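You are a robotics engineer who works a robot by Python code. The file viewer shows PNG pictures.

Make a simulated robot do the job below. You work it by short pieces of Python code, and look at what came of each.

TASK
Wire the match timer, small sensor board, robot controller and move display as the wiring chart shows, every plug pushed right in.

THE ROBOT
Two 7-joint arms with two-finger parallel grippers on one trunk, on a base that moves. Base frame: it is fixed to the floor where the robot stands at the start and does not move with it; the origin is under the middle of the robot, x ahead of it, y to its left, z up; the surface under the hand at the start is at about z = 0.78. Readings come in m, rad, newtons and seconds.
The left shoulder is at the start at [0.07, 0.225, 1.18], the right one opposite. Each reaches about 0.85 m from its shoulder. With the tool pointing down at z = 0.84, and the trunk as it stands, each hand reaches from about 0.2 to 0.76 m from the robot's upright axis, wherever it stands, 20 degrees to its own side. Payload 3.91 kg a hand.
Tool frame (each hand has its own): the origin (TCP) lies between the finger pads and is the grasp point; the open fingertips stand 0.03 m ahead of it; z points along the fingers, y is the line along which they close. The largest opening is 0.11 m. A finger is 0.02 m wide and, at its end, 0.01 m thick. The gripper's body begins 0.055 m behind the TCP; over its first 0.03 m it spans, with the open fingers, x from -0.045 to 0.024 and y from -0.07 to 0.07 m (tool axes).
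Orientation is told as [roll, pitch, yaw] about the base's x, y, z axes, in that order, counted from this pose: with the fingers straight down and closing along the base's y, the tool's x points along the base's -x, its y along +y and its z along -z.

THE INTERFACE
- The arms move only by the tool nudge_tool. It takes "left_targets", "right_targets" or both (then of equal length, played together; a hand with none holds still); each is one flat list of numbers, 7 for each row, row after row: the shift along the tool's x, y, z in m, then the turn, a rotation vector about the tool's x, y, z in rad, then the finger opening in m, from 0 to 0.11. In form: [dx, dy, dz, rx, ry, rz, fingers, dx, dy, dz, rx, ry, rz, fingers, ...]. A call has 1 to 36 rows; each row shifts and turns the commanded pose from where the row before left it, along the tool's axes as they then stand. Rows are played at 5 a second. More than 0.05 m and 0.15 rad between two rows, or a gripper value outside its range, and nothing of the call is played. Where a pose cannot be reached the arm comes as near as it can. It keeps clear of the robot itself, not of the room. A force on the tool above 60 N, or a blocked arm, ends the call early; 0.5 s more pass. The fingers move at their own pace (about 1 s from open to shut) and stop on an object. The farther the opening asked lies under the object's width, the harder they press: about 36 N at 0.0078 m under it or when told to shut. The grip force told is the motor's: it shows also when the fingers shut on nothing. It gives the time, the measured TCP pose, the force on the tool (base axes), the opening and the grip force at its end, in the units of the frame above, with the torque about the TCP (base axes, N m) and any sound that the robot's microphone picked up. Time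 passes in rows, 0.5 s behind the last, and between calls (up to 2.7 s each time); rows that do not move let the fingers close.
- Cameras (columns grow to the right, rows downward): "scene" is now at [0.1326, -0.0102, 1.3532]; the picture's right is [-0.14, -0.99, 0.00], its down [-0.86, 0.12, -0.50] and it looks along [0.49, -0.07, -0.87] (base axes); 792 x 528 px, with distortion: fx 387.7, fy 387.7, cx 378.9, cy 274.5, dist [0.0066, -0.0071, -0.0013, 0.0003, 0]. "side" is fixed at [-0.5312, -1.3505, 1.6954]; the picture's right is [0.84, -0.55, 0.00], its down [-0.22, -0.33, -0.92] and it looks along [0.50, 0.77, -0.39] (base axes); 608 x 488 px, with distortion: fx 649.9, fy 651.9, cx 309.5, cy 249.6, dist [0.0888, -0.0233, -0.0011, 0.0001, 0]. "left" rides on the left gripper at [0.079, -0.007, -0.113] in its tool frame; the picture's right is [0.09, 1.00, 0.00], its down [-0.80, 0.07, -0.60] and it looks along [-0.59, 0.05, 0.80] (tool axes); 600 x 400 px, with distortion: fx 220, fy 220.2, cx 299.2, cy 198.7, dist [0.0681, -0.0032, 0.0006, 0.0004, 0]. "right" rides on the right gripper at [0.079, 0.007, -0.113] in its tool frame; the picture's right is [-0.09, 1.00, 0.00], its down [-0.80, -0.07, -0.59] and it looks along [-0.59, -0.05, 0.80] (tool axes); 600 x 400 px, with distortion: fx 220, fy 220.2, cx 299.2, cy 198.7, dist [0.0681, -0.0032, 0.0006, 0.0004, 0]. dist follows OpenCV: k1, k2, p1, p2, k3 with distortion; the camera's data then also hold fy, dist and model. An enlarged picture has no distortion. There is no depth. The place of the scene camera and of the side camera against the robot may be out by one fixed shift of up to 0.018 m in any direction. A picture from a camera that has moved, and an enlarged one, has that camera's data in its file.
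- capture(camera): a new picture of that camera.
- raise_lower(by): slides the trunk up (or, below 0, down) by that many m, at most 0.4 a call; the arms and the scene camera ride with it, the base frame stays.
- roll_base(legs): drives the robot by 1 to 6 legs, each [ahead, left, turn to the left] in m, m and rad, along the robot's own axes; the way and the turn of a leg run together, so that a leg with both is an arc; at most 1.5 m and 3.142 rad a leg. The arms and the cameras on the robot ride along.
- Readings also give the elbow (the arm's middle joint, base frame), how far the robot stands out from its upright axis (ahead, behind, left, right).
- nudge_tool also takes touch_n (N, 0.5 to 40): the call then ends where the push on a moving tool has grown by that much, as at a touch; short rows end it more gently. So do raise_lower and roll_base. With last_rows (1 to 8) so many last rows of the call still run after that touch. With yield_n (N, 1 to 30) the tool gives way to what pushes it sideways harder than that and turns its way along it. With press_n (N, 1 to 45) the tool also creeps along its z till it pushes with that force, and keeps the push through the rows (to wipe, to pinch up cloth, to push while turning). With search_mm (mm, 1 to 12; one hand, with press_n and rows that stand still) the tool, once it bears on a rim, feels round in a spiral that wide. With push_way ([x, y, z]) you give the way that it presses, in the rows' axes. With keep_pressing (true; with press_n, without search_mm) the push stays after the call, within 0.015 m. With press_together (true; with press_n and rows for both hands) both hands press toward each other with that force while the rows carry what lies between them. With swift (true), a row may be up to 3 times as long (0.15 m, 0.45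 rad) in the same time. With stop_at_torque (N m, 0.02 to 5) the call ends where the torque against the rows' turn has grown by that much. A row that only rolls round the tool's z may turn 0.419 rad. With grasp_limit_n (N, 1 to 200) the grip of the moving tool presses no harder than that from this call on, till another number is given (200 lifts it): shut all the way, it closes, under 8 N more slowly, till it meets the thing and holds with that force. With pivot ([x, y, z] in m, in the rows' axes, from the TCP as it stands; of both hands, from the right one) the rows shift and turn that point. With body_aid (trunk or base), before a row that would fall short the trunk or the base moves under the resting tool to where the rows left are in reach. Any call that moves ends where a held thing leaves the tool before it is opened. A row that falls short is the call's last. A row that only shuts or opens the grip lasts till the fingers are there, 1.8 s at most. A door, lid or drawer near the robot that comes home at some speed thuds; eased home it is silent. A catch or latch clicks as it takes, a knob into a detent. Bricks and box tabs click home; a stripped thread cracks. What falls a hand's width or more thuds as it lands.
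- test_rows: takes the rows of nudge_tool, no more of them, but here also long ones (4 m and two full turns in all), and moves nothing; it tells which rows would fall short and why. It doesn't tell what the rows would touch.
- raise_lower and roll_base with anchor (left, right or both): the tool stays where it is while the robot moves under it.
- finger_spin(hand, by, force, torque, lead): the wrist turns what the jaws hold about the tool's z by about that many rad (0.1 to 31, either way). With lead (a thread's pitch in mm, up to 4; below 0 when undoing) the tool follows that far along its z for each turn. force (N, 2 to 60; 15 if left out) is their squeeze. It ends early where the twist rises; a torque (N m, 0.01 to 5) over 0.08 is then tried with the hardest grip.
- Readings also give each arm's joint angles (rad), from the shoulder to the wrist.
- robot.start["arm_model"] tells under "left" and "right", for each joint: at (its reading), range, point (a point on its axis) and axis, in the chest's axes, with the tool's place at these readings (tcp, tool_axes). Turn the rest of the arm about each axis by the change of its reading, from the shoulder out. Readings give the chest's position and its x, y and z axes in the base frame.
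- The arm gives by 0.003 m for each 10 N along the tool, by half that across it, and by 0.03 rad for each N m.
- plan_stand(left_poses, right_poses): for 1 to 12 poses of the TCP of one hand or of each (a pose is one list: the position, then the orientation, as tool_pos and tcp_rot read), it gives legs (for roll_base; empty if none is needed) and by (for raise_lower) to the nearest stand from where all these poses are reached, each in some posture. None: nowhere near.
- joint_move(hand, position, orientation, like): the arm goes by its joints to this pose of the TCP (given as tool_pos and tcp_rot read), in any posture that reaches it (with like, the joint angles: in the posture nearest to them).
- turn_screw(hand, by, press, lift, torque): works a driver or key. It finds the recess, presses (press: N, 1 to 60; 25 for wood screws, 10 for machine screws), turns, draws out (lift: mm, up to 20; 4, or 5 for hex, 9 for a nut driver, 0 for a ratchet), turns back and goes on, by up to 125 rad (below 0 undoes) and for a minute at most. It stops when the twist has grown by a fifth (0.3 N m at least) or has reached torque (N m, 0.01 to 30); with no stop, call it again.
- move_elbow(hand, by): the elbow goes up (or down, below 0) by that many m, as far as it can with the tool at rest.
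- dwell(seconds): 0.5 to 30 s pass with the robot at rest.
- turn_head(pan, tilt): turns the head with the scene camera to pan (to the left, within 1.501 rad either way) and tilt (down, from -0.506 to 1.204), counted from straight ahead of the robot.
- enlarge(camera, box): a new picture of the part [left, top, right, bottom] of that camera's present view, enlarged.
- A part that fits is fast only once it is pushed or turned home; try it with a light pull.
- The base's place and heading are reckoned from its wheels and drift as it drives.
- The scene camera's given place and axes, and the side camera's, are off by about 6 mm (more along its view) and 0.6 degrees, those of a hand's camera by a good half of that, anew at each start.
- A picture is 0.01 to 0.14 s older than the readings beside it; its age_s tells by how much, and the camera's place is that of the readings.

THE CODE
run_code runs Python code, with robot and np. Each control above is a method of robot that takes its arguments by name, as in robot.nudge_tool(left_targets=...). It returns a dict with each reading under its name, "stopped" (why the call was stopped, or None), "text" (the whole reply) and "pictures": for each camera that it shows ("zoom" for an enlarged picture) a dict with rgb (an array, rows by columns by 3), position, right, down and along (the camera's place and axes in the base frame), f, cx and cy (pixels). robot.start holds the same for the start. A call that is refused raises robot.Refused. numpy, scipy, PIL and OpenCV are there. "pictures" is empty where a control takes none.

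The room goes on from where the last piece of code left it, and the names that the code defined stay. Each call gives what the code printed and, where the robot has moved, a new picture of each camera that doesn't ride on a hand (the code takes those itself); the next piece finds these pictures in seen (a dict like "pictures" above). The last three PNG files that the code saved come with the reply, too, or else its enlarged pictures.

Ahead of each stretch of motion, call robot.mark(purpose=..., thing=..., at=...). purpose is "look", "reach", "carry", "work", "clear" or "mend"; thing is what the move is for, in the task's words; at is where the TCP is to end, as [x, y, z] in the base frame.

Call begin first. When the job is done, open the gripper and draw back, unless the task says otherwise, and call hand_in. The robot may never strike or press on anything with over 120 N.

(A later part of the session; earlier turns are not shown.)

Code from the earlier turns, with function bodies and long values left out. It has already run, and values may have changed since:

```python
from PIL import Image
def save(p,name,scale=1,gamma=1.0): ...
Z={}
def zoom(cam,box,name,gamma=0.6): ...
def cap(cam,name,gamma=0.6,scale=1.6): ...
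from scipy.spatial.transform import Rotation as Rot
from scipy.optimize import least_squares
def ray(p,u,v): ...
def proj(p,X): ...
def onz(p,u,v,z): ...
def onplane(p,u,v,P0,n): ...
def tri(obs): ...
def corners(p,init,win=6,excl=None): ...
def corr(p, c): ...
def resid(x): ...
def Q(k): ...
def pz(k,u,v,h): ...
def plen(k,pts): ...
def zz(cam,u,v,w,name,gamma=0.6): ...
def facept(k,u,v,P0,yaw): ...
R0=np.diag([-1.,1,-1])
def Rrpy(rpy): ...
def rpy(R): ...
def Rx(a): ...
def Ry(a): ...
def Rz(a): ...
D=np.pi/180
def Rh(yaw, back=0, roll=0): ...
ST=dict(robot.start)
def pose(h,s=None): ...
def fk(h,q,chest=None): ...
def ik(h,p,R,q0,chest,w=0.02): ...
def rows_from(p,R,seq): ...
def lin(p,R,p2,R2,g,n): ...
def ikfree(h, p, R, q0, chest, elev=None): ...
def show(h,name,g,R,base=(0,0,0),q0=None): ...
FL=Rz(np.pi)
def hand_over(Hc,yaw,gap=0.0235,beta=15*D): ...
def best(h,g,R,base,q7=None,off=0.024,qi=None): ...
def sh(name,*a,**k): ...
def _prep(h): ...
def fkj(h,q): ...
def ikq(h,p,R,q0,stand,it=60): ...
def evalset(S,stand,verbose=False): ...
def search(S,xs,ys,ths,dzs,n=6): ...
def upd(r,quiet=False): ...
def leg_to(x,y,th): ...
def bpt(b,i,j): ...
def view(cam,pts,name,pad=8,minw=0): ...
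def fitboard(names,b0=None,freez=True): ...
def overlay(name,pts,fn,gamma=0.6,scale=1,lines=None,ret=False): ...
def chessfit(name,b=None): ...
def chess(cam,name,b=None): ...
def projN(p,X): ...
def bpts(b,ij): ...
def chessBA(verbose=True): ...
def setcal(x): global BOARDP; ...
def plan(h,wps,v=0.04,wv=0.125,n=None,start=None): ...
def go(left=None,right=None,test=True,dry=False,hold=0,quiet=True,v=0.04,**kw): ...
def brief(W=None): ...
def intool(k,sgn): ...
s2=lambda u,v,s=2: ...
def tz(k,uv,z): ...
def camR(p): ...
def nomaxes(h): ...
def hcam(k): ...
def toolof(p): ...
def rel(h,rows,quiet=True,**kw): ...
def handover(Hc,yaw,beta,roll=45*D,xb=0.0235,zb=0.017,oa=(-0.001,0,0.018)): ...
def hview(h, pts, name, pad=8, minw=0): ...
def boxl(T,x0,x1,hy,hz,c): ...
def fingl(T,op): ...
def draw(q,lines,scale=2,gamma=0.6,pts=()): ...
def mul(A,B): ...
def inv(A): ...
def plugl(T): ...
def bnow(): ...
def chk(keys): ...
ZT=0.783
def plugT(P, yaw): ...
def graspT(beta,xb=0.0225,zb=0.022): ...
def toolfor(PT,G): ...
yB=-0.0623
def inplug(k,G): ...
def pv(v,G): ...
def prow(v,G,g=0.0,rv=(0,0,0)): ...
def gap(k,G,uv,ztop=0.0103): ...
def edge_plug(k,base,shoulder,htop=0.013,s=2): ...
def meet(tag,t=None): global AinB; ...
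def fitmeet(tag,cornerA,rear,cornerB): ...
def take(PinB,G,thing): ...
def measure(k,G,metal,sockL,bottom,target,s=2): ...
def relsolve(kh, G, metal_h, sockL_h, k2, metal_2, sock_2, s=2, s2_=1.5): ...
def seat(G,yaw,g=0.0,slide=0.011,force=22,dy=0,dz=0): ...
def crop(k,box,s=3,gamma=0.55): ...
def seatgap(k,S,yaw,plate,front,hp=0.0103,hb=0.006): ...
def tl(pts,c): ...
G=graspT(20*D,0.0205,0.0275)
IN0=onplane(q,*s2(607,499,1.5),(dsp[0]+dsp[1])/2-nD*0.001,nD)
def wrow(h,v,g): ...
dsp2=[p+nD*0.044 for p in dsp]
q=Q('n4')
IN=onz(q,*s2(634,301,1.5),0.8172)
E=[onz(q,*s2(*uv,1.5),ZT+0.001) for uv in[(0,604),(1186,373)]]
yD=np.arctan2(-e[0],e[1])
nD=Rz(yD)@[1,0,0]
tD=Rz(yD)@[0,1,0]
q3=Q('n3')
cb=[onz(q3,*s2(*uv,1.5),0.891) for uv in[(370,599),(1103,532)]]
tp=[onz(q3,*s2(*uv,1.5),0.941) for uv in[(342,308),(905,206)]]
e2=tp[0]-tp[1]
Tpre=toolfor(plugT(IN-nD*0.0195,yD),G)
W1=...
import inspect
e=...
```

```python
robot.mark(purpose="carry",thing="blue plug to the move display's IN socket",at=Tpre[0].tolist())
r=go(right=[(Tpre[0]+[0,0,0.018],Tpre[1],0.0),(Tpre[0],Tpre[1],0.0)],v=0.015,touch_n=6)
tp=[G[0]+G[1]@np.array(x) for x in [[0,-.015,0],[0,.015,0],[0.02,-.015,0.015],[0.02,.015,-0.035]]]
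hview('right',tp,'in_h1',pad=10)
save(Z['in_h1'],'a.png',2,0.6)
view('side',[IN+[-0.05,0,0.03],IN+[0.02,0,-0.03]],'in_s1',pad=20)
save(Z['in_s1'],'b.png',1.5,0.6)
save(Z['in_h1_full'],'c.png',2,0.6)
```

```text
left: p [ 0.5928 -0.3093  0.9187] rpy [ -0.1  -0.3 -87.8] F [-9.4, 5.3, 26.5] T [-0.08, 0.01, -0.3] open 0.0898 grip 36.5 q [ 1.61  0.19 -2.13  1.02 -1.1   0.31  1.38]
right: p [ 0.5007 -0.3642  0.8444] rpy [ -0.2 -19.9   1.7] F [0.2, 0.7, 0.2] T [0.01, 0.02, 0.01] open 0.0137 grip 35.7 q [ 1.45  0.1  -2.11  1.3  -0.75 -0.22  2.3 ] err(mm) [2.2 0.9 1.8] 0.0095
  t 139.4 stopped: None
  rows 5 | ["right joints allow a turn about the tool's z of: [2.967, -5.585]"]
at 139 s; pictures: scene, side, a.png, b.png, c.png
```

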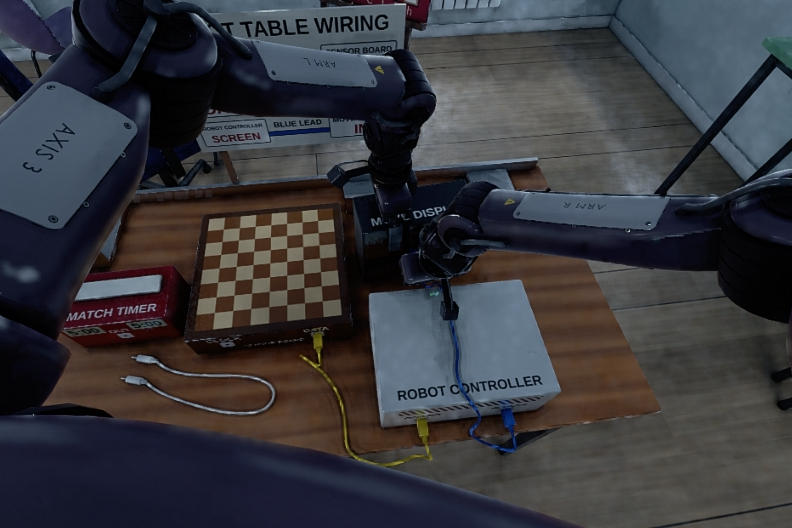

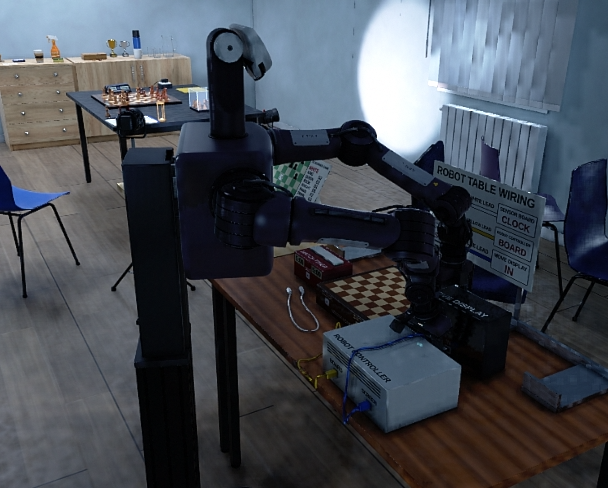

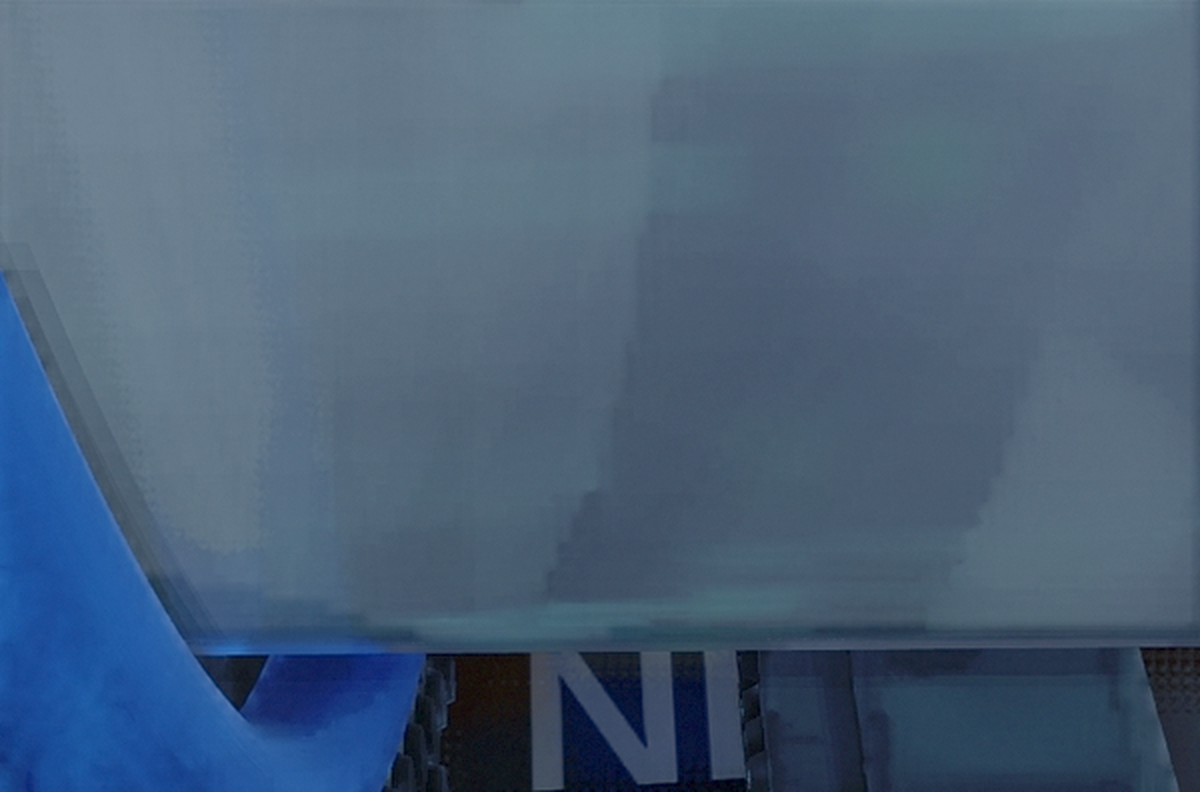

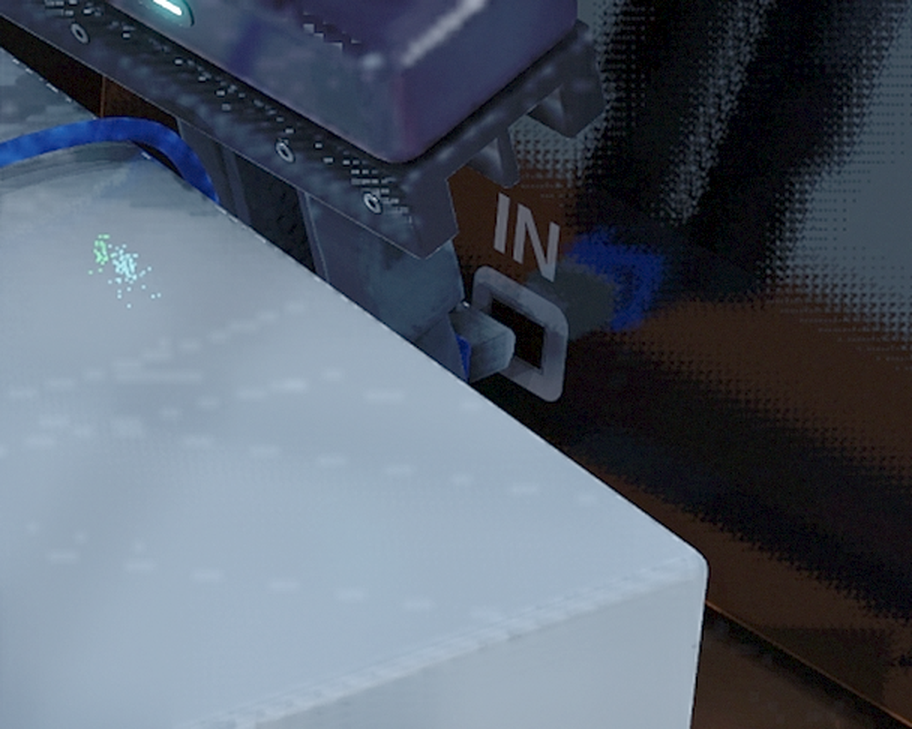

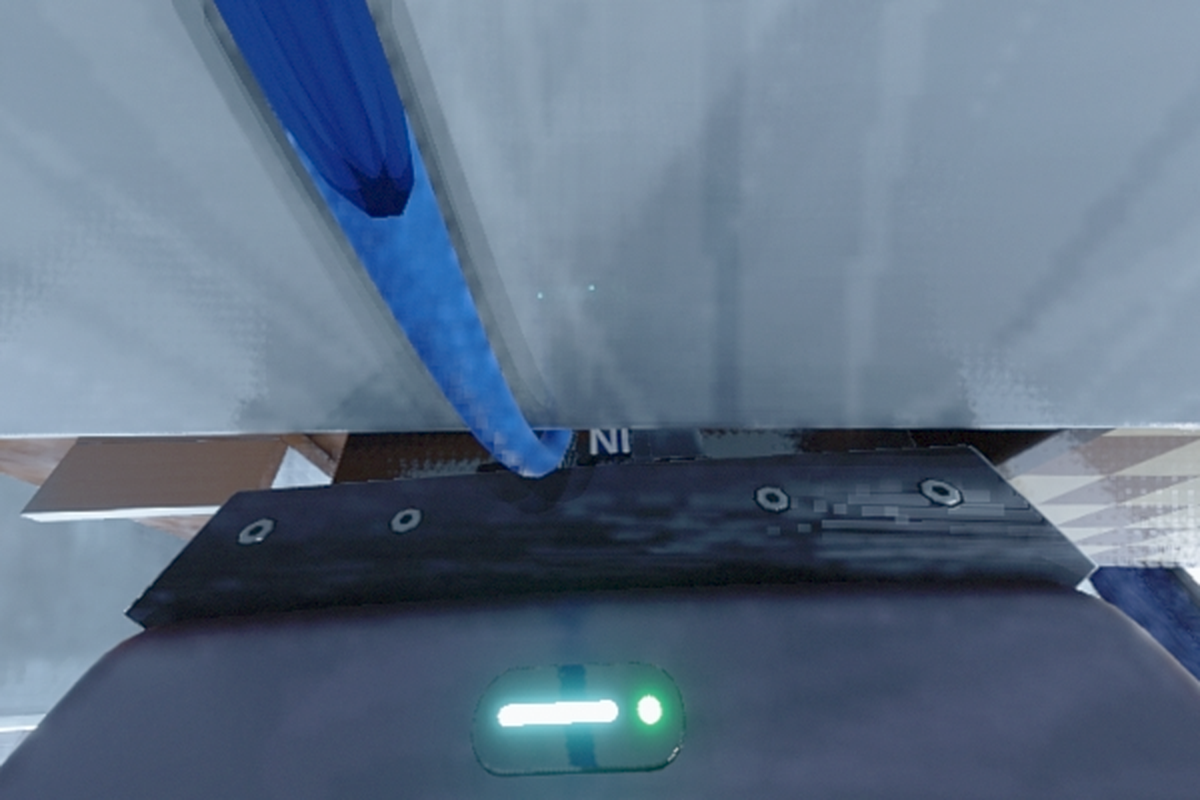

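```python
view('side',[IN+[-0.02,0,0.025],IN+[0.01,0,-0.012]],'in_s2',pad=8)
print(Z['in_s2']['f'],Z['in_s2']['rgb'].shape)
save(Z['in_s2'],'a.png',2,0.5)
p=robot.enlarge(camera='right',box=[260,190,350,250])['pictures']['zoom']; p['cam']='right'; Z['in_h2']=p
save(p,'b.png',2,0.6)
TP=mul(pose('right'),G); print(TP[0],Rot.from_matrix(TP[1]).as_euler('xyz')/D, TP[1].T@(IN-TP[0]))
Image.fromarray(draw(Q('in_s2'),plugl(TP)+boxl(plugT(IN,yD),0,0.0001,.00635,.0044,(0,255,0)),2,0.5)).save('c.png')
```

```text
10279.8 (486, 608, 3)
[ 0.5305 -0.3635  0.8185] [-0.2155  0.1182  1.5832] [ 0.0173 -0.0003 -0.0017]
at 139 s; pictures: a.png, b.png, c.png
```

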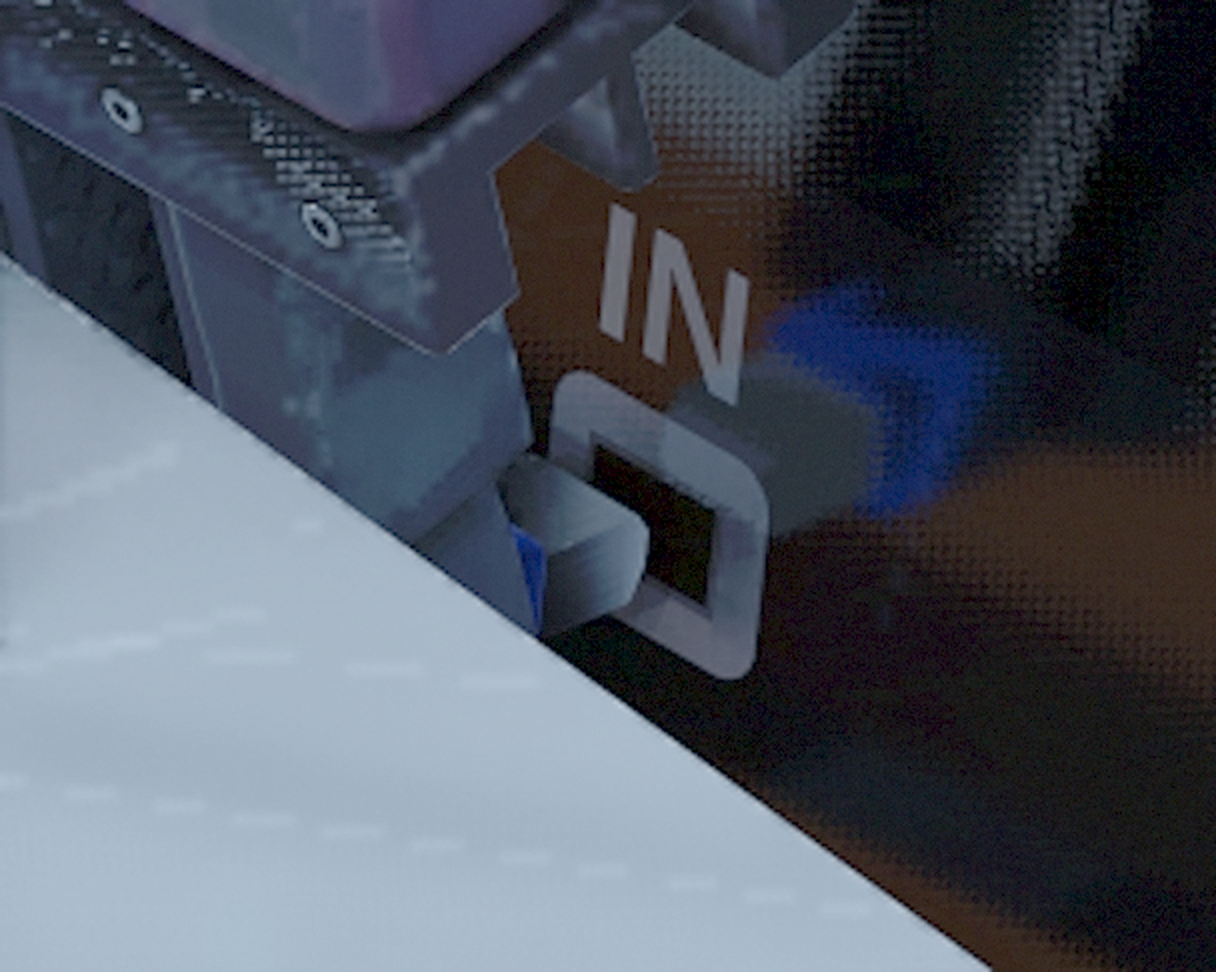

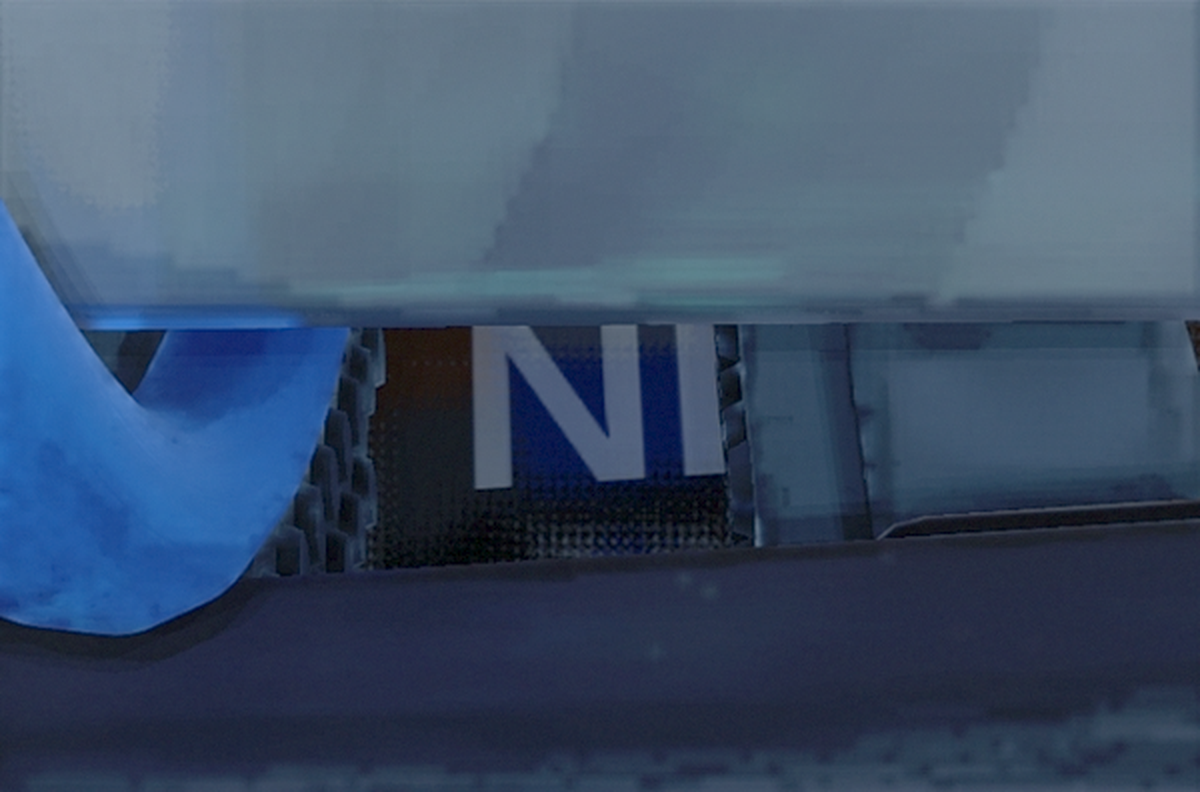

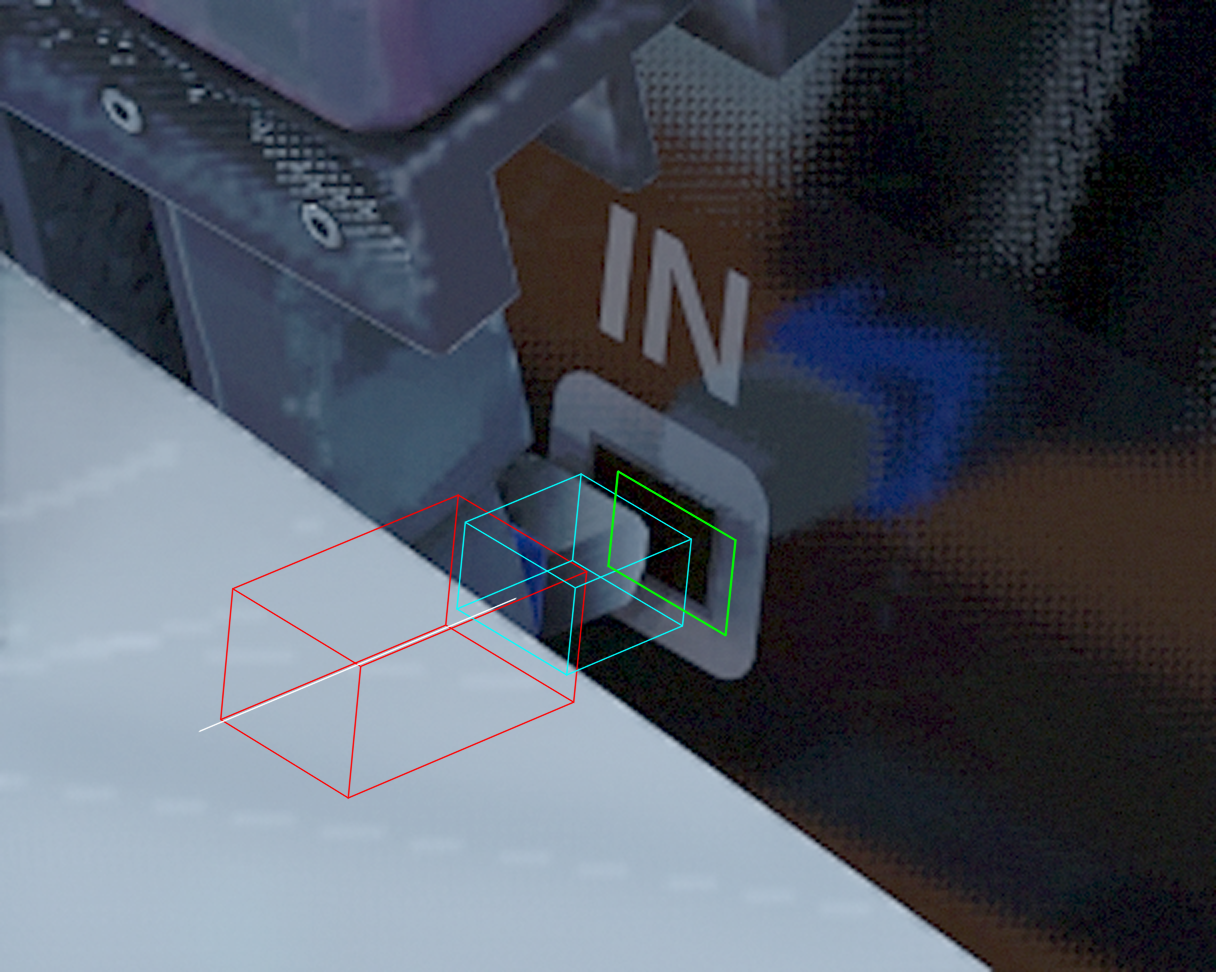

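```python
q2=Q('in_s2'); RDm=Rz(yD)
fp=lambda u,v: RDm.T@(onplane(q2,*s2(u,v),IN,nD)-IN)
sk=np.array([fp(*uv) for uv in [(592,433),(714,510),(708,606)]]); print('sock',1000*sk)
cen=(sk[0]+sk[2])/2
lab=np.array([fp(*uv) for uv in [(612,203),(749,279)]])-cen; print('label top corners rel socket',1000*lab)
q=inplug('in_h2',G); TP=mul(pose('right'),G); W=lambda X:TP[0]+TP[1]@X
def f(S):
    r=list(proj(q,S+lab[0])-s2(727,474))+list(proj(q,S+lab[1])-s2(476,490))
    r=[x*0.33 for x in r]
    M=np.array([0,-.006,.004])
    r+=list(2*((proj(q2,W(S))-proj(q2,W(M)))-(np.array([650,519.5])-np.array([546,553]))/2))
    return r
s_=least_squares(f,[0.018,0,0],x_scale=0.01); print(1000*s_.x,s_.fun.round(1))
for d in [0.017,0.018,0.019,0.020]:
    print(d,[ (1000*(onplane(q,*s2(*uv),[d,0,0],[1,0,0])-l)).round(2) for uv,l in zip([(727,474),(476,490)],lab)])
```

```text
sock [[ 0.      9.3187  6.4484]
 [-0.     -3.9489  5.9585]
 [ 0.     -4.3525 -2.7225]]
label top corners rel socket [[-0.      7.1666 25.6521]
 [ 0.     -7.5426 25.8686]]
[18.9443  0.2276 -2.4901] [-0.5 -2.4 -0.9 -1.8  0.2 -1. ]
0.017 [array([17.  ,  0.31, -0.58]), array([17.  ,  0.7 , -0.81])]
0.018 [array([18.  ,  0.32, -1.08]), array([18.  ,  0.61, -1.31])]
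0.019 [array([19.  ,  0.33, -1.58]), array([19.  ,  0.53, -1.81])]
0.02 [array([20.  ,  0.34, -2.08]), array([20.  ,  0.44, -2.31])]
at 139 s; pictures: none, as the robot has not moved
```

```python
robot.mark(purpose="work",thing="push the blue plug into IN",at=(pose('right')[0]+nD*0.019+[0,0,-0.002]).tolist())
pIN0=mul(pose('right'),G)[0]; pL0=pose('left')[0]
ok=seat(G,yD,0.0,slide=0.012,force=22,dy=0.0003,dz=-0.0019); print(ok, 'left moved',pose('left')[0]-pL0)
view('side',[IN+[-0.02,0,0.025],IN+[0.01,0,-0.012]],'in_s3',pad=8)
save(Z['in_s3'],'a.png',2,0.5)
```

```text
left: p [ 0.5928 -0.3093  0.9187] rpy [ -0.1  -0.3 -87.8] F [-8.0, 5.8, 24.4] T [-0.22, -0.02, -0.25] open 0.0898 grip 35.9 q [ 1.61  0.19 -2.13  1.02 -1.1   0.31  1.38]
right: p [ 0.511  -0.3637  0.8422] rpy [ -0.3 -19.6   1.7] F [-4.2, -1.5, 1.4] T [-0.04, 0.09, -0.07] open 0.0137 grip 36.1 q [ 1.44  0.07 -2.1   1.23 -0.76 -0.19  2.28]
  t 140.5 stopped: None
  | ["right joints allow a turn about the tool's z of: [2.793, -5.585]"]
slid [ 0.0102  0.0001 -0.0023]
left: p [ 0.5933 -0.3099  0.919 ] rpy [  0.1  -0.2 -87.3] F [-3.9, 5.3, 27.0] T [0.31, 0.2, -0.12] open 0.0898 grip 36.3 q [ 1.61  0.19 -2.13  1.   -1.1   0.32  1.38]
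right: p [ 0.5209 -0.3651  0.8424] rpy [ -0.2 -19.2   1.9] F [-16.0, -2.5, 0.0] T [-0.08, 0.33, 0.0] open 0.0137 grip 36.2 q [ 1.42  0.04 -2.1   1.15 -0.77 -0.15  2.25]
  t 142.2 stopped: None
  | ["right joints allow a turn about the tool's z of: [2.793, -5.585]", 'heard: snap']
in all [ 0.0198 -0.0015 -0.0024]
True left moved [ 0.0005 -0.0006  0.0003]
at 142 s; pictures: scene, side, a.png
```

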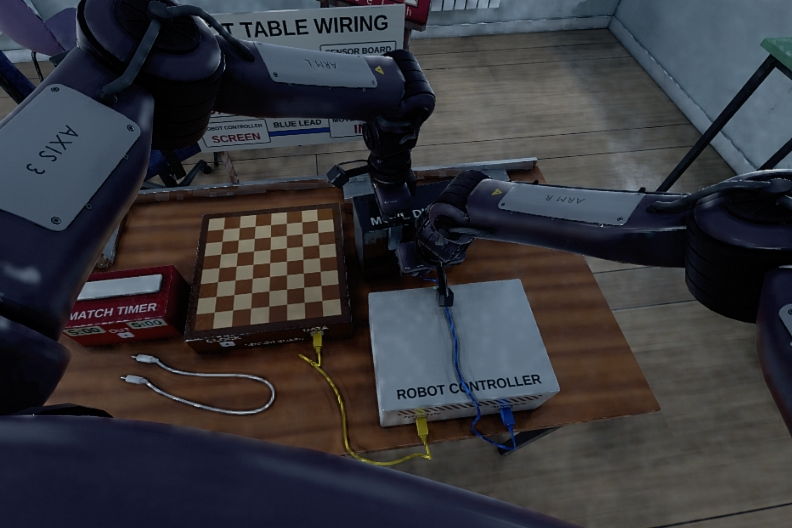

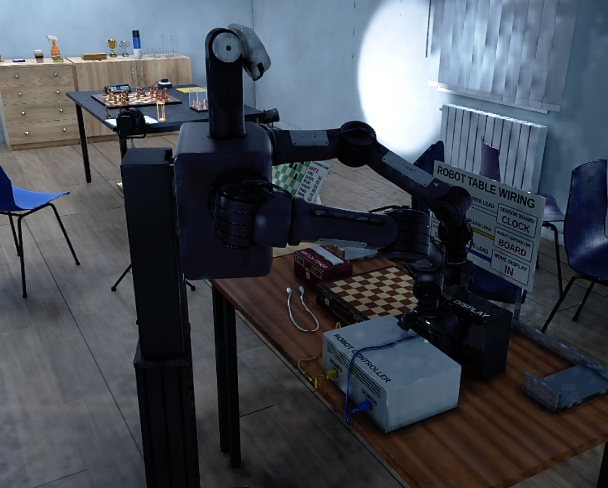

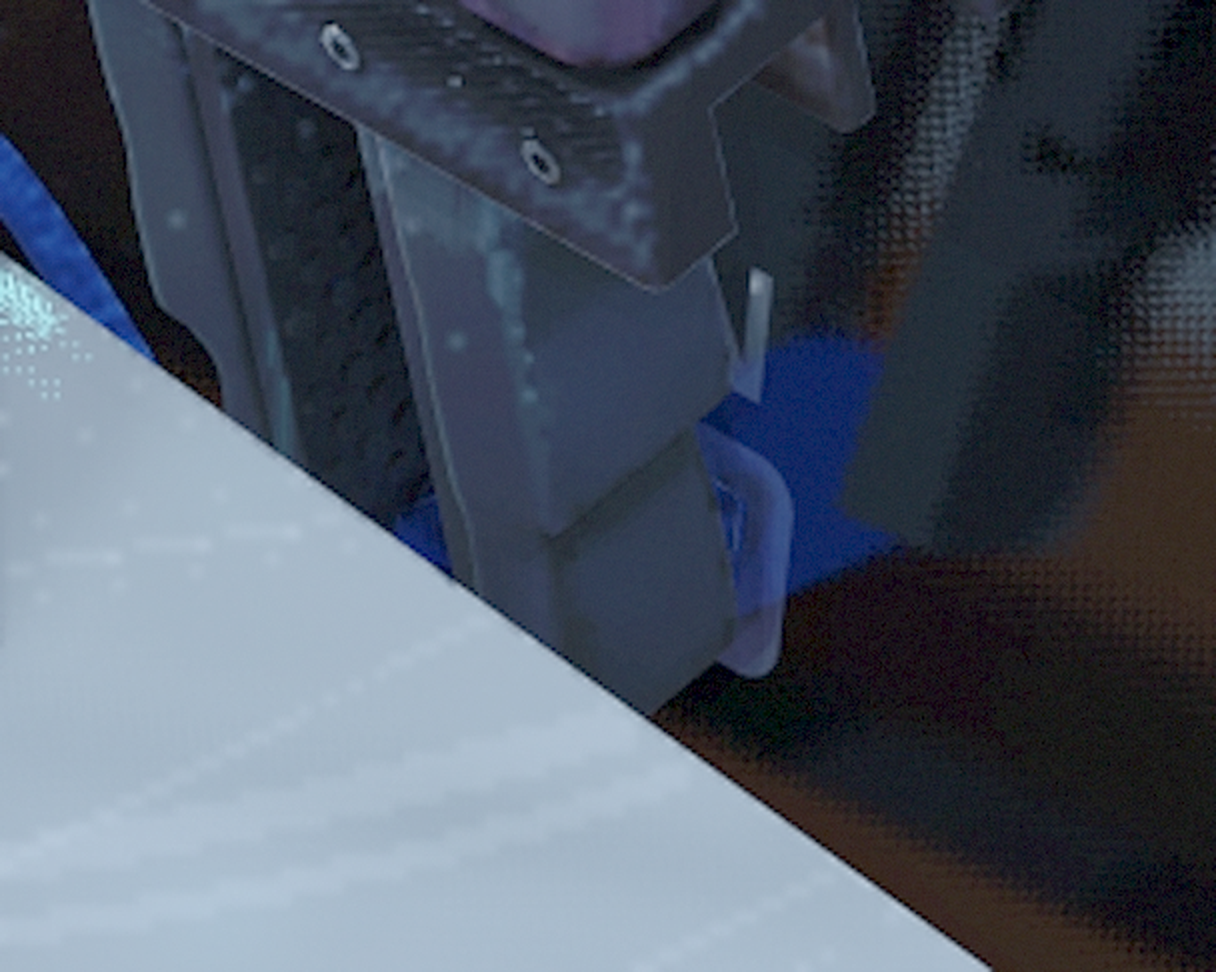

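```python
robot.mark(purpose="work",thing="light pull on the blue plug in IN",at=pose('right')[0].tolist())
pS=mul(pose('right'),G)[0]
r=rel('right',[prow([0,0,0],G,0)]*2,press_n=1,push_way=pv([1,0,0],G).tolist())
print('moved',Rz(yD).T@(mul(pose('right'),G)[0]-pS))
r=rel('right',[prow([0,0,0],G,0)]*3,press_n=3,push_way=pv([-1,0,0],G).tolist())
print('moved',Rz(yD).T@(mul(pose('right'),G)[0]-pS), ST.get('right_mean force'))
view('side',[IN+[-0.02,0,0.025],IN+[0.01,0,-0.012]],'in_s4',pad=8)
Image.fromarray(np.hstack([crop('in_s3',(270,130,460,370),4,0.45),crop('in_s4',(270,130,460,370),4,0.45)])).save('a.png')
```

```text
left: p [ 0.5933 -0.3099  0.9189] rpy [  0.1  -0.2 -87.3] F [-9.3, 5.6, 28.7] T [0.11, 0.15, -0.08] open 0.0898 grip 36.1 q [ 1.61  0.19 -2.13  1.01 -1.1   0.31  1.39]
right: p [ 0.5205 -0.3651  0.842 ] rpy [ -0.3 -19.8   1.9] F [-3.4, -1.3, -2.9] T [-0.04, 0.18, -0.01] open 0.0137 grip 35.8 q [ 1.42  0.05 -2.09  1.18 -0.76 -0.17  2.25]
  t 143.1 stopped: None
  | ["right joints allow a turn about the tool's z of: [2.793, -5.585]"]
moved [-0.0001 -0.     -0.0001]
left: p [ 0.5934 -0.3099  0.9189] rpy [  0.   -0.5 -87.4] F [-7.8, 4.7, 25.3] T [0.0, 0.06, -0.01] open 0.0898 grip 35.9 q [ 1.61  0.2  -2.13  1.03 -1.1   0.31  1.39]
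right: p [ 0.521  -0.3638  0.8421] rpy [ -0.1 -20.2   1.8] F [4.5, -0.6, -5.4] T [-0.05, 0.13, 0.0] open 0.0137 grip 36.5 q [ 1.42  0.06 -2.09  1.2  -0.75 -0.19  2.26]
  t 143.8 stopped: None
  | ["right joints allow a turn about the tool's z of: [2.793, -5.585]"]
moved [0.0006 0.0013 0.0002] [2.35, -1.71, -3.53]
at 144 s; pictures: scene, side, a.png
```

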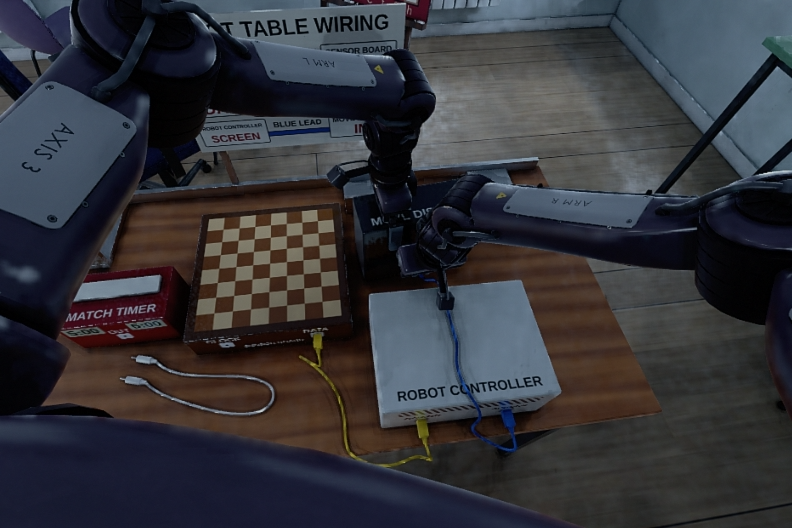

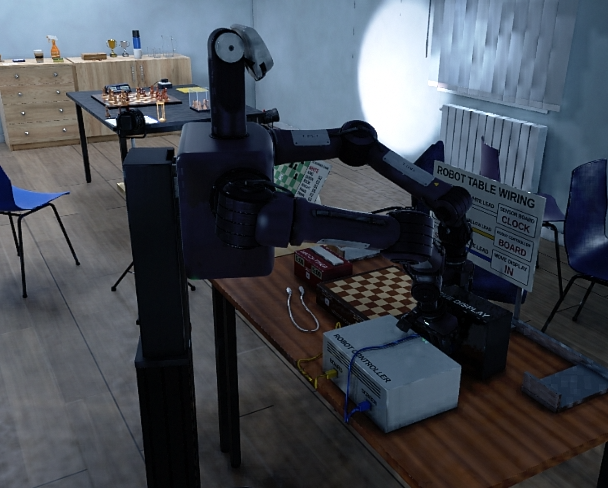

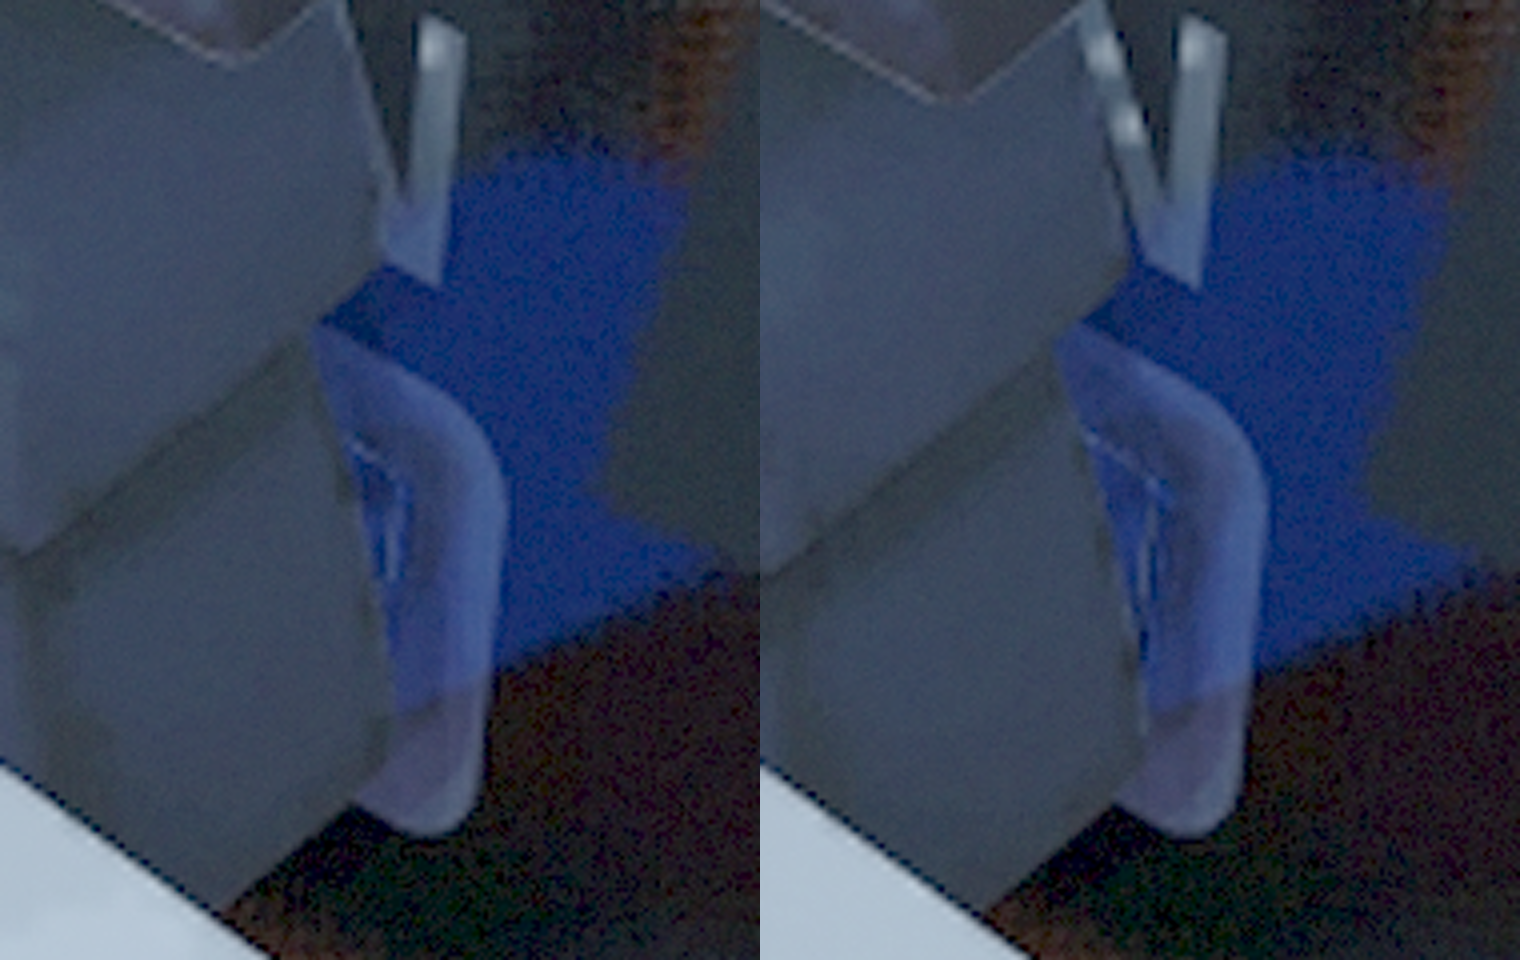

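```python
print(FL, R0)
yW=70*D; aW=Rz(yW)@[1,0,0]; yO=-3.3*D
W1c=np.array([0.4627,0.1964,0.7895])-aW*0.028; W2c=np.array([0.4257,0.2099,0.7895])-aW*0.028
SW2=[('W1','right',W1c,Rh(yW,0,-7*D),1.3),('W2','right',W2c,Rh(yW,0,-4*D),1.3),
('OUT','right',[0.475,0.197,0.817],Rh(yO),2.5),('CLOCK','right',[0.425,0.017,0.817],Rh(yB),2.5),('CLOCKpre','right',[0.39,0.017,0.85],Rh(yB),2.5),
('DATA','right',[0.415,-0.142,0.817],Rh(yB),2.5),
('behindT','left',[0.615,0.19,0.825],Rh(yO)@FL,-0.5),('press','left',[0.6,-0.03,0.853],Rh(-90*D),1.5)]
print(Rh(yW,0,-7*D)[:,2])
def legclear(s,leg=(0.32,0.42)):
    d=Rz(-s[2])[:2,:2]@(np.array(leg)-s[:2]); return np.linalg.norm(np.maximum(np.abs(d)-0.27,0))
res=search(SW2,[-0.06,-0.03,0,0.03],[0.0,0.06,0.12,0.18],[-0.45,-0.3,-0.15,0],[0.06,0.11],n=3)
print([(m,s,round(legclear(s),3)) for m,s in res[:20]])
```

```text
[[-1. -0.  0.]
 [ 0. -1.  0.]
 [ 0.  0.  1.]] [[-1.  0.  0.]
 [ 0.  1.  0.]
 [ 0.  0. -1.]]
[ 0.1145 -0.0417 -0.9925]
[(-0.11, (0.03, 0.12, -0.15, 0.06)), (-0.16, (0.03, 0.18, -0.3, 0.06)), (-0.53, (0.03, 0.18, -0.3, 0.11))]
W1          right  [ 1.41 -0.21 -1.97  1.28 -1.2  -0.16  1.72] err 0.0001 margin 0.19 [ 0.36 -0.08  1.18]
W2          right  [ 1.41 -0.23 -1.96  1.35 -1.21 -0.14  1.8 ] err 0.0001 margin 0.18 [ 0.36 -0.07  1.18]
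OUT         right  [ 1.38 -0.29 -1.83  1.03 -1.31 -0.05  2.81] err 0.0001 margin 0.11 [ 0.36 -0.05  1.18]
CLOCK       right  [ 1.45  0.35 -1.87  1.73 -1.25 -0.16  2.86] err 0.0001 margin 0.15 [ 0.34 -0.24  1.2 ]
CLOCKpre    right  [ 1.48  0.4  -1.81  1.91 -1.34 -0.17  2.98] err 0.0004 margin 0.02 [ 0.33 -0.25  1.21]
DATA        right  [ 1.62  0.78 -2.11  1.88 -1.08 -0.11  2.55] err 0.0000 margin 0.38 [ 0.26 -0.34  1.24]
behindT     left   [ 1.62  0.35 -2.13  1.22 -1.07  0.22 -0.57] err 0.0000 margin 0.40 [0.43 0.38 1.24]
press       left   [ 1.6  -0.36 -2.39  0.63 -1.03  0.67  1.32] err 0.0050 margin 0.04 [0.39 0.17 1.22]
[(-0.11, (0.03, 0.12, -0.15, 0.06), np.float64(0.07)), (-0.16, (0.03, 0.18, -0.3, 0.06), np.float64(0.045)), (-0.53, (0.03, 0.18, -0.3, 0.11), np.float64(0.045)), (-0.6, (0.03, 0.06, 0, 0.06), np.float64(0.092)), (-0.66, (0, 0.18, -0.3, 0.06), np.float64(0.054)), (-0.74, (0, 0.18, -0.3, 0.11), np.float64(0.054)), (-0.83, (0.03, 0.18, -0.45, 0.11), np.float64(0.072)), (-0.84, (0.03, 0.12, -0.3, 0.11), np.float64(0.102)), (-0.89, (-0.03, 0.12, -0.15, 0.11), np.float64(0.085)), (-0.96, (0.03, 0.12, -0.15, 0.11), np.float64(0.07)), (-1.08, (0.03, 0.06, -0.15, 0.11), np.float64(0.129)), (-1.08, (0, 0.12, -0.15, 0.06), np.float64(0.074)), (-1.15, (-0.03, 0.12, -0.15, 0.06), np.float64(0.085)), (-1.41, (0.03, 0.0, 0, 0.11), np.float64(0.151)), (-1.46, (-0.03, 0.18, -0.3, 0.06), np.float64(0.063)), (-1.5, (-0.03, 0.18, -0.15, 0.06), np.float64(0.045)), (-1.69, (0, 0.12, -0.15, 0.11), np.float64(0.074)), (-1.71, (0, 0.18, -0.15, 0.11), np.float64(0.018)), (-1.73, (0.03, 0.06, 0, 0.11), np.float64(0.092)), (-1.74, (0.03, 0.12, -0.3, 0.06), np.float64(0.102))]
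at 144 s; pictures: none, as the robot has not moved
```

```python
bt=10*D
SW2=[('W1','right',W1c,Rh(yW,0,-7*D),1.3),('W2','right',W2c,Rh(yW,0,-4*D),1.3),
('OUT','right',[0.475,0.197,0.817],Rh(yO),2.5),('CLOCK','right',[0.425,0.017,0.817],Rh(yB),2.5),('CLOCKpre','right',[0.405,0.017,0.83],Rh(yB),2.5),
('DATA','right',[0.415,-0.142,0.817],Rh(yB),2.5),
('behindT','left',[0.615,0.19,0.825],Rh(yO)@FL,-0.5),('press','left',[0.58,-0.01,0.853],Rh(-90*D),1.5)]
res=search(SW2,[0.03,0.05,0.07],[0.09,0.12,0.15,0.18],[-0.45,-0.37,-0.3,-0.22],[0.0,0.03,0.06],n=3)
print([(m,s,float(round(legclear(s),3))) for m,s in res[:30]])
view('side',[[0.25,0.5,0.8],[0.3,0.4,0.0],[-0.3,-0.1,0.2]],'leg',pad=10); save(Z['leg'],'a.png',1.5,0.6)
Image.fromarray(draw(Q('leg'),[([0.32,0.42,0],[0.32,0.42,0.75],(0,255,0))],1.5,0.6)).save('a.png')
```

```text
[(0.16, (0.07, 0.18, -0.3, 0.06)), (0.14, (0.05, 0.18, -0.3, 0.03)), (0.13, (0.05, 0.18, -0.3, 0.06))]
W1          right  [ 1.44 -0.18 -2.    1.47 -1.18 -0.21  1.71] err 0.0000 margin 0.22 [ 0.37 -0.07  1.19]
W2          right  [ 1.43 -0.19 -2.    1.55 -1.18 -0.19  1.79] err 0.0001 margin 0.21 [ 0.37 -0.07  1.19]
OUT         right  [ 1.4  -0.23 -1.85  1.26 -1.3  -0.08  2.83] err 0.0001 margin 0.17 [ 0.37 -0.06  1.18]
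CLOCK       right  [ 1.52  0.36 -1.97  1.82 -1.18 -0.14  2.78] err 0.0001 margin 0.22 [ 0.32 -0.23  1.22]
CLOCKpre    right  [ 1.53  0.39 -1.95  1.92 -1.21 -0.16  2.83] err 0.0001 margin 0.17 [ 0.32 -0.23  1.22]
DATA        right  [ 1.64  0.78 -2.12  1.87 -1.08 -0.09  2.39] err 0.0000 margin 0.39 [ 0.23 -0.31  1.24]
behindT     left   [ 1.65  0.51 -2.13  1.49 -1.06  0.11 -0.34] err 0.0000 margin 0.40 [0.5  0.42 1.25]
press       left   [ 1.65 -0.1  -2.13  1.04 -1.11  0.35  1.51] err 0.0001 margin 0.30 [0.48 0.24 1.25]
[(0.16, (0.07, 0.18, -0.3, 0.06), 0.033), (0.14, (0.05, 0.18, -0.3, 0.03), 0.039), (0.13, (0.05, 0.18, -0.3, 0.06), 0.039), (0.12, (0.05, 0.18, -0.3, 0.0), 0.039), (0.12, (0.05, 0.15, -0.22, 0.06), 0.052), (0.11, (0.07, 0.18, -0.22, 0.06), 0.019), (0.11, (0.07, 0.18, -0.3, 0.03), 0.033), (0.11, (0.05, 0.18, -0.22, 0.06), 0.023), (0.11, (0.05, 0.18, -0.22, 0.03), 0.023), (0.11, (0.03, 0.18, -0.3, 0.0), 0.045), (0.11, (0.03, 0.15, -0.22, 0.06), 0.057), (0.11, (0.03, 0.15, -0.22, 0.03), 0.057), (0.1, (0.03, 0.18, -0.3, 0.03), 0.045), (0.09, (0.07, 0.18, -0.37, 0.0), 0.044), (0.09, (0.03, 0.18, -0.22, 0.0), 0.028), (0.09, (0.03, 0.18, -0.3, 0.06), 0.045), (0.08, (0.07, 0.18, -0.37, 0.03), 0.044), (0.07, (0.07, 0.18, -0.3, 0.0), 0.033), (0.07, (0.07, 0.18, -0.37, 0.06), 0.044), (0.07, (0.07, 0.15, -0.22, 0.06), 0.048), (0.07, (0.07, 0.15, -0.3, 0.06), 0.062), (0.07, (0.05, 0.18, -0.22, 0.0), 0.023), (0.07, (0.05, 0.15, -0.22, 0.03), 0.052), (0.07, (0.03, 0.18, -0.22, 0.03), 0.028), (0.07, (0.03, 0.15, -0.22, 0.0), 0.057), (0.06, (0.07, 0.18, -0.22, 0.03), 0.019), (0.06, (0.07, 0.15, -0.3, 0.03), 0.062), (0.05, (0.05, 0.18, -0.37, 0.0), 0.051), (0.05, (0.05, 0.15, -0.3, 0.0), 0.068), (0.04, (0.05, 0.18, -0.37, 0.03), 0.051)]
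at 144 s; pictures: a.png
```

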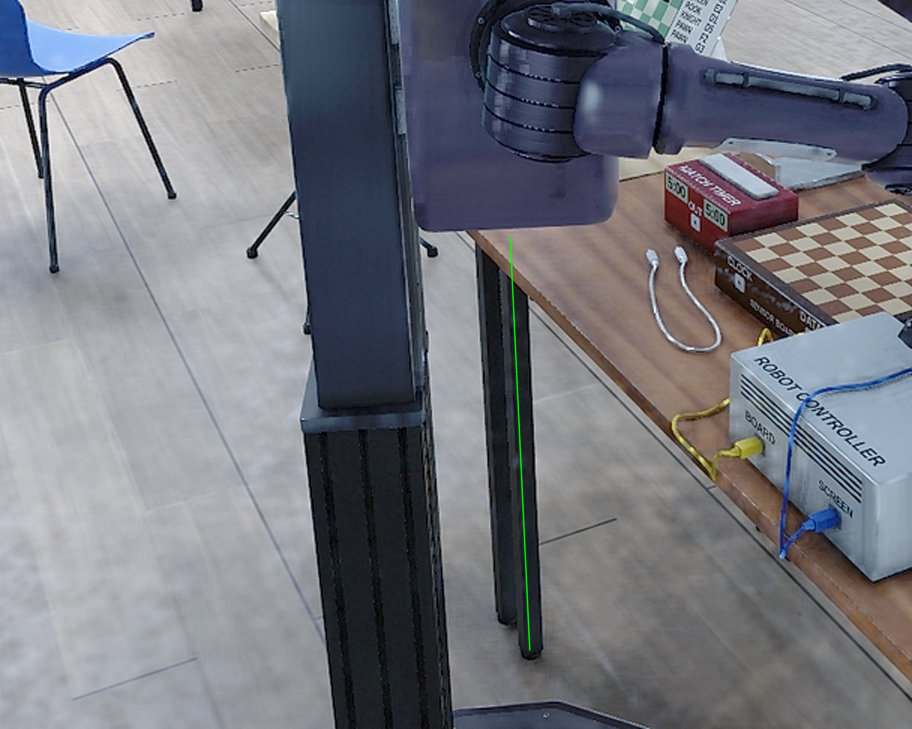

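```python
p,R=pose('right'); up=-R[:,2]
endR=np.array([0.425,-0.375,1.02])
robot.mark(purpose="clear",thing="blue plug in IN",at=endR.tolist())
rel('right',[prow([0.003,0,-0.0015],G,0),prow([0,0,0],G,0.036)])
p,R=pose('right')
r=go(right=[(p+up*0.04,R,0.036,0.025),(p+up*0.10,R,0.036),(endR,Rh(10*D,8*D),0.03)],touch_n=None) if False else go(right=[(p+up*0.04,R,0.036,0.025),(p+up*0.10,R,0.036),(endR,Rh(10*D,8*D),0.03)])
view('side',[IN+[-0.04,0,0.025],IN+[0.01,0,-0.012]],'in_s5',pad=8); save(Z['in_s5'],'a.png',2,0.5)
```

```text
left: p [ 0.5934 -0.3099  0.9188] rpy [  0.   -0.3 -87.4] F [-9.0, 7.3, 27.0] T [-0.56, -0.05, -0.07] open 0.0899 grip 36.0 q [ 1.61  0.19 -2.13  1.01 -1.1   0.31  1.39]
right: p [ 0.5219 -0.3637  0.8409] rpy [ -0.2 -20.2   1.7] F [1.2, -1.0, 0.7] T [-0.01, -0.01, 0.02] open 0.0359 grip 0.0 q [ 1.42  0.06 -2.09  1.19 -0.75 -0.18  2.25]
  t 144.8 stopped: None
  | ["right joints allow a turn about the tool's z of: [2.793, -5.585]"]
left: p [ 0.5933 -0.31    0.9185] rpy [ -0.1  -0.3 -87.4] F [-4.8, 4.9, 27.0] T [0.26, 1.12, -0.22] open 0.0898 grip 36.0 q [ 1.6   0.19 -2.13  1.01 -1.1   0.31  1.39]
right: p [ 0.4253 -0.3763  1.0204] rpy [ 0.3 -8.1 10. ] F [0.0, -1.2, 0.3] T [0.02, -0.03, -0.01] open 0.0299 grip 0.0 q [ 1.8   0.32 -1.89  1.73 -1.19  0.08  2.35] err(mm) [ 0.3 -1.3  0.4] 0.0065
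  t 146.9 stopped: None
  rows 8 | ["right joints allow a turn about the tool's z of: [0.698, -5.76]"]
at 147 s; pictures: scene, side, a.png
```

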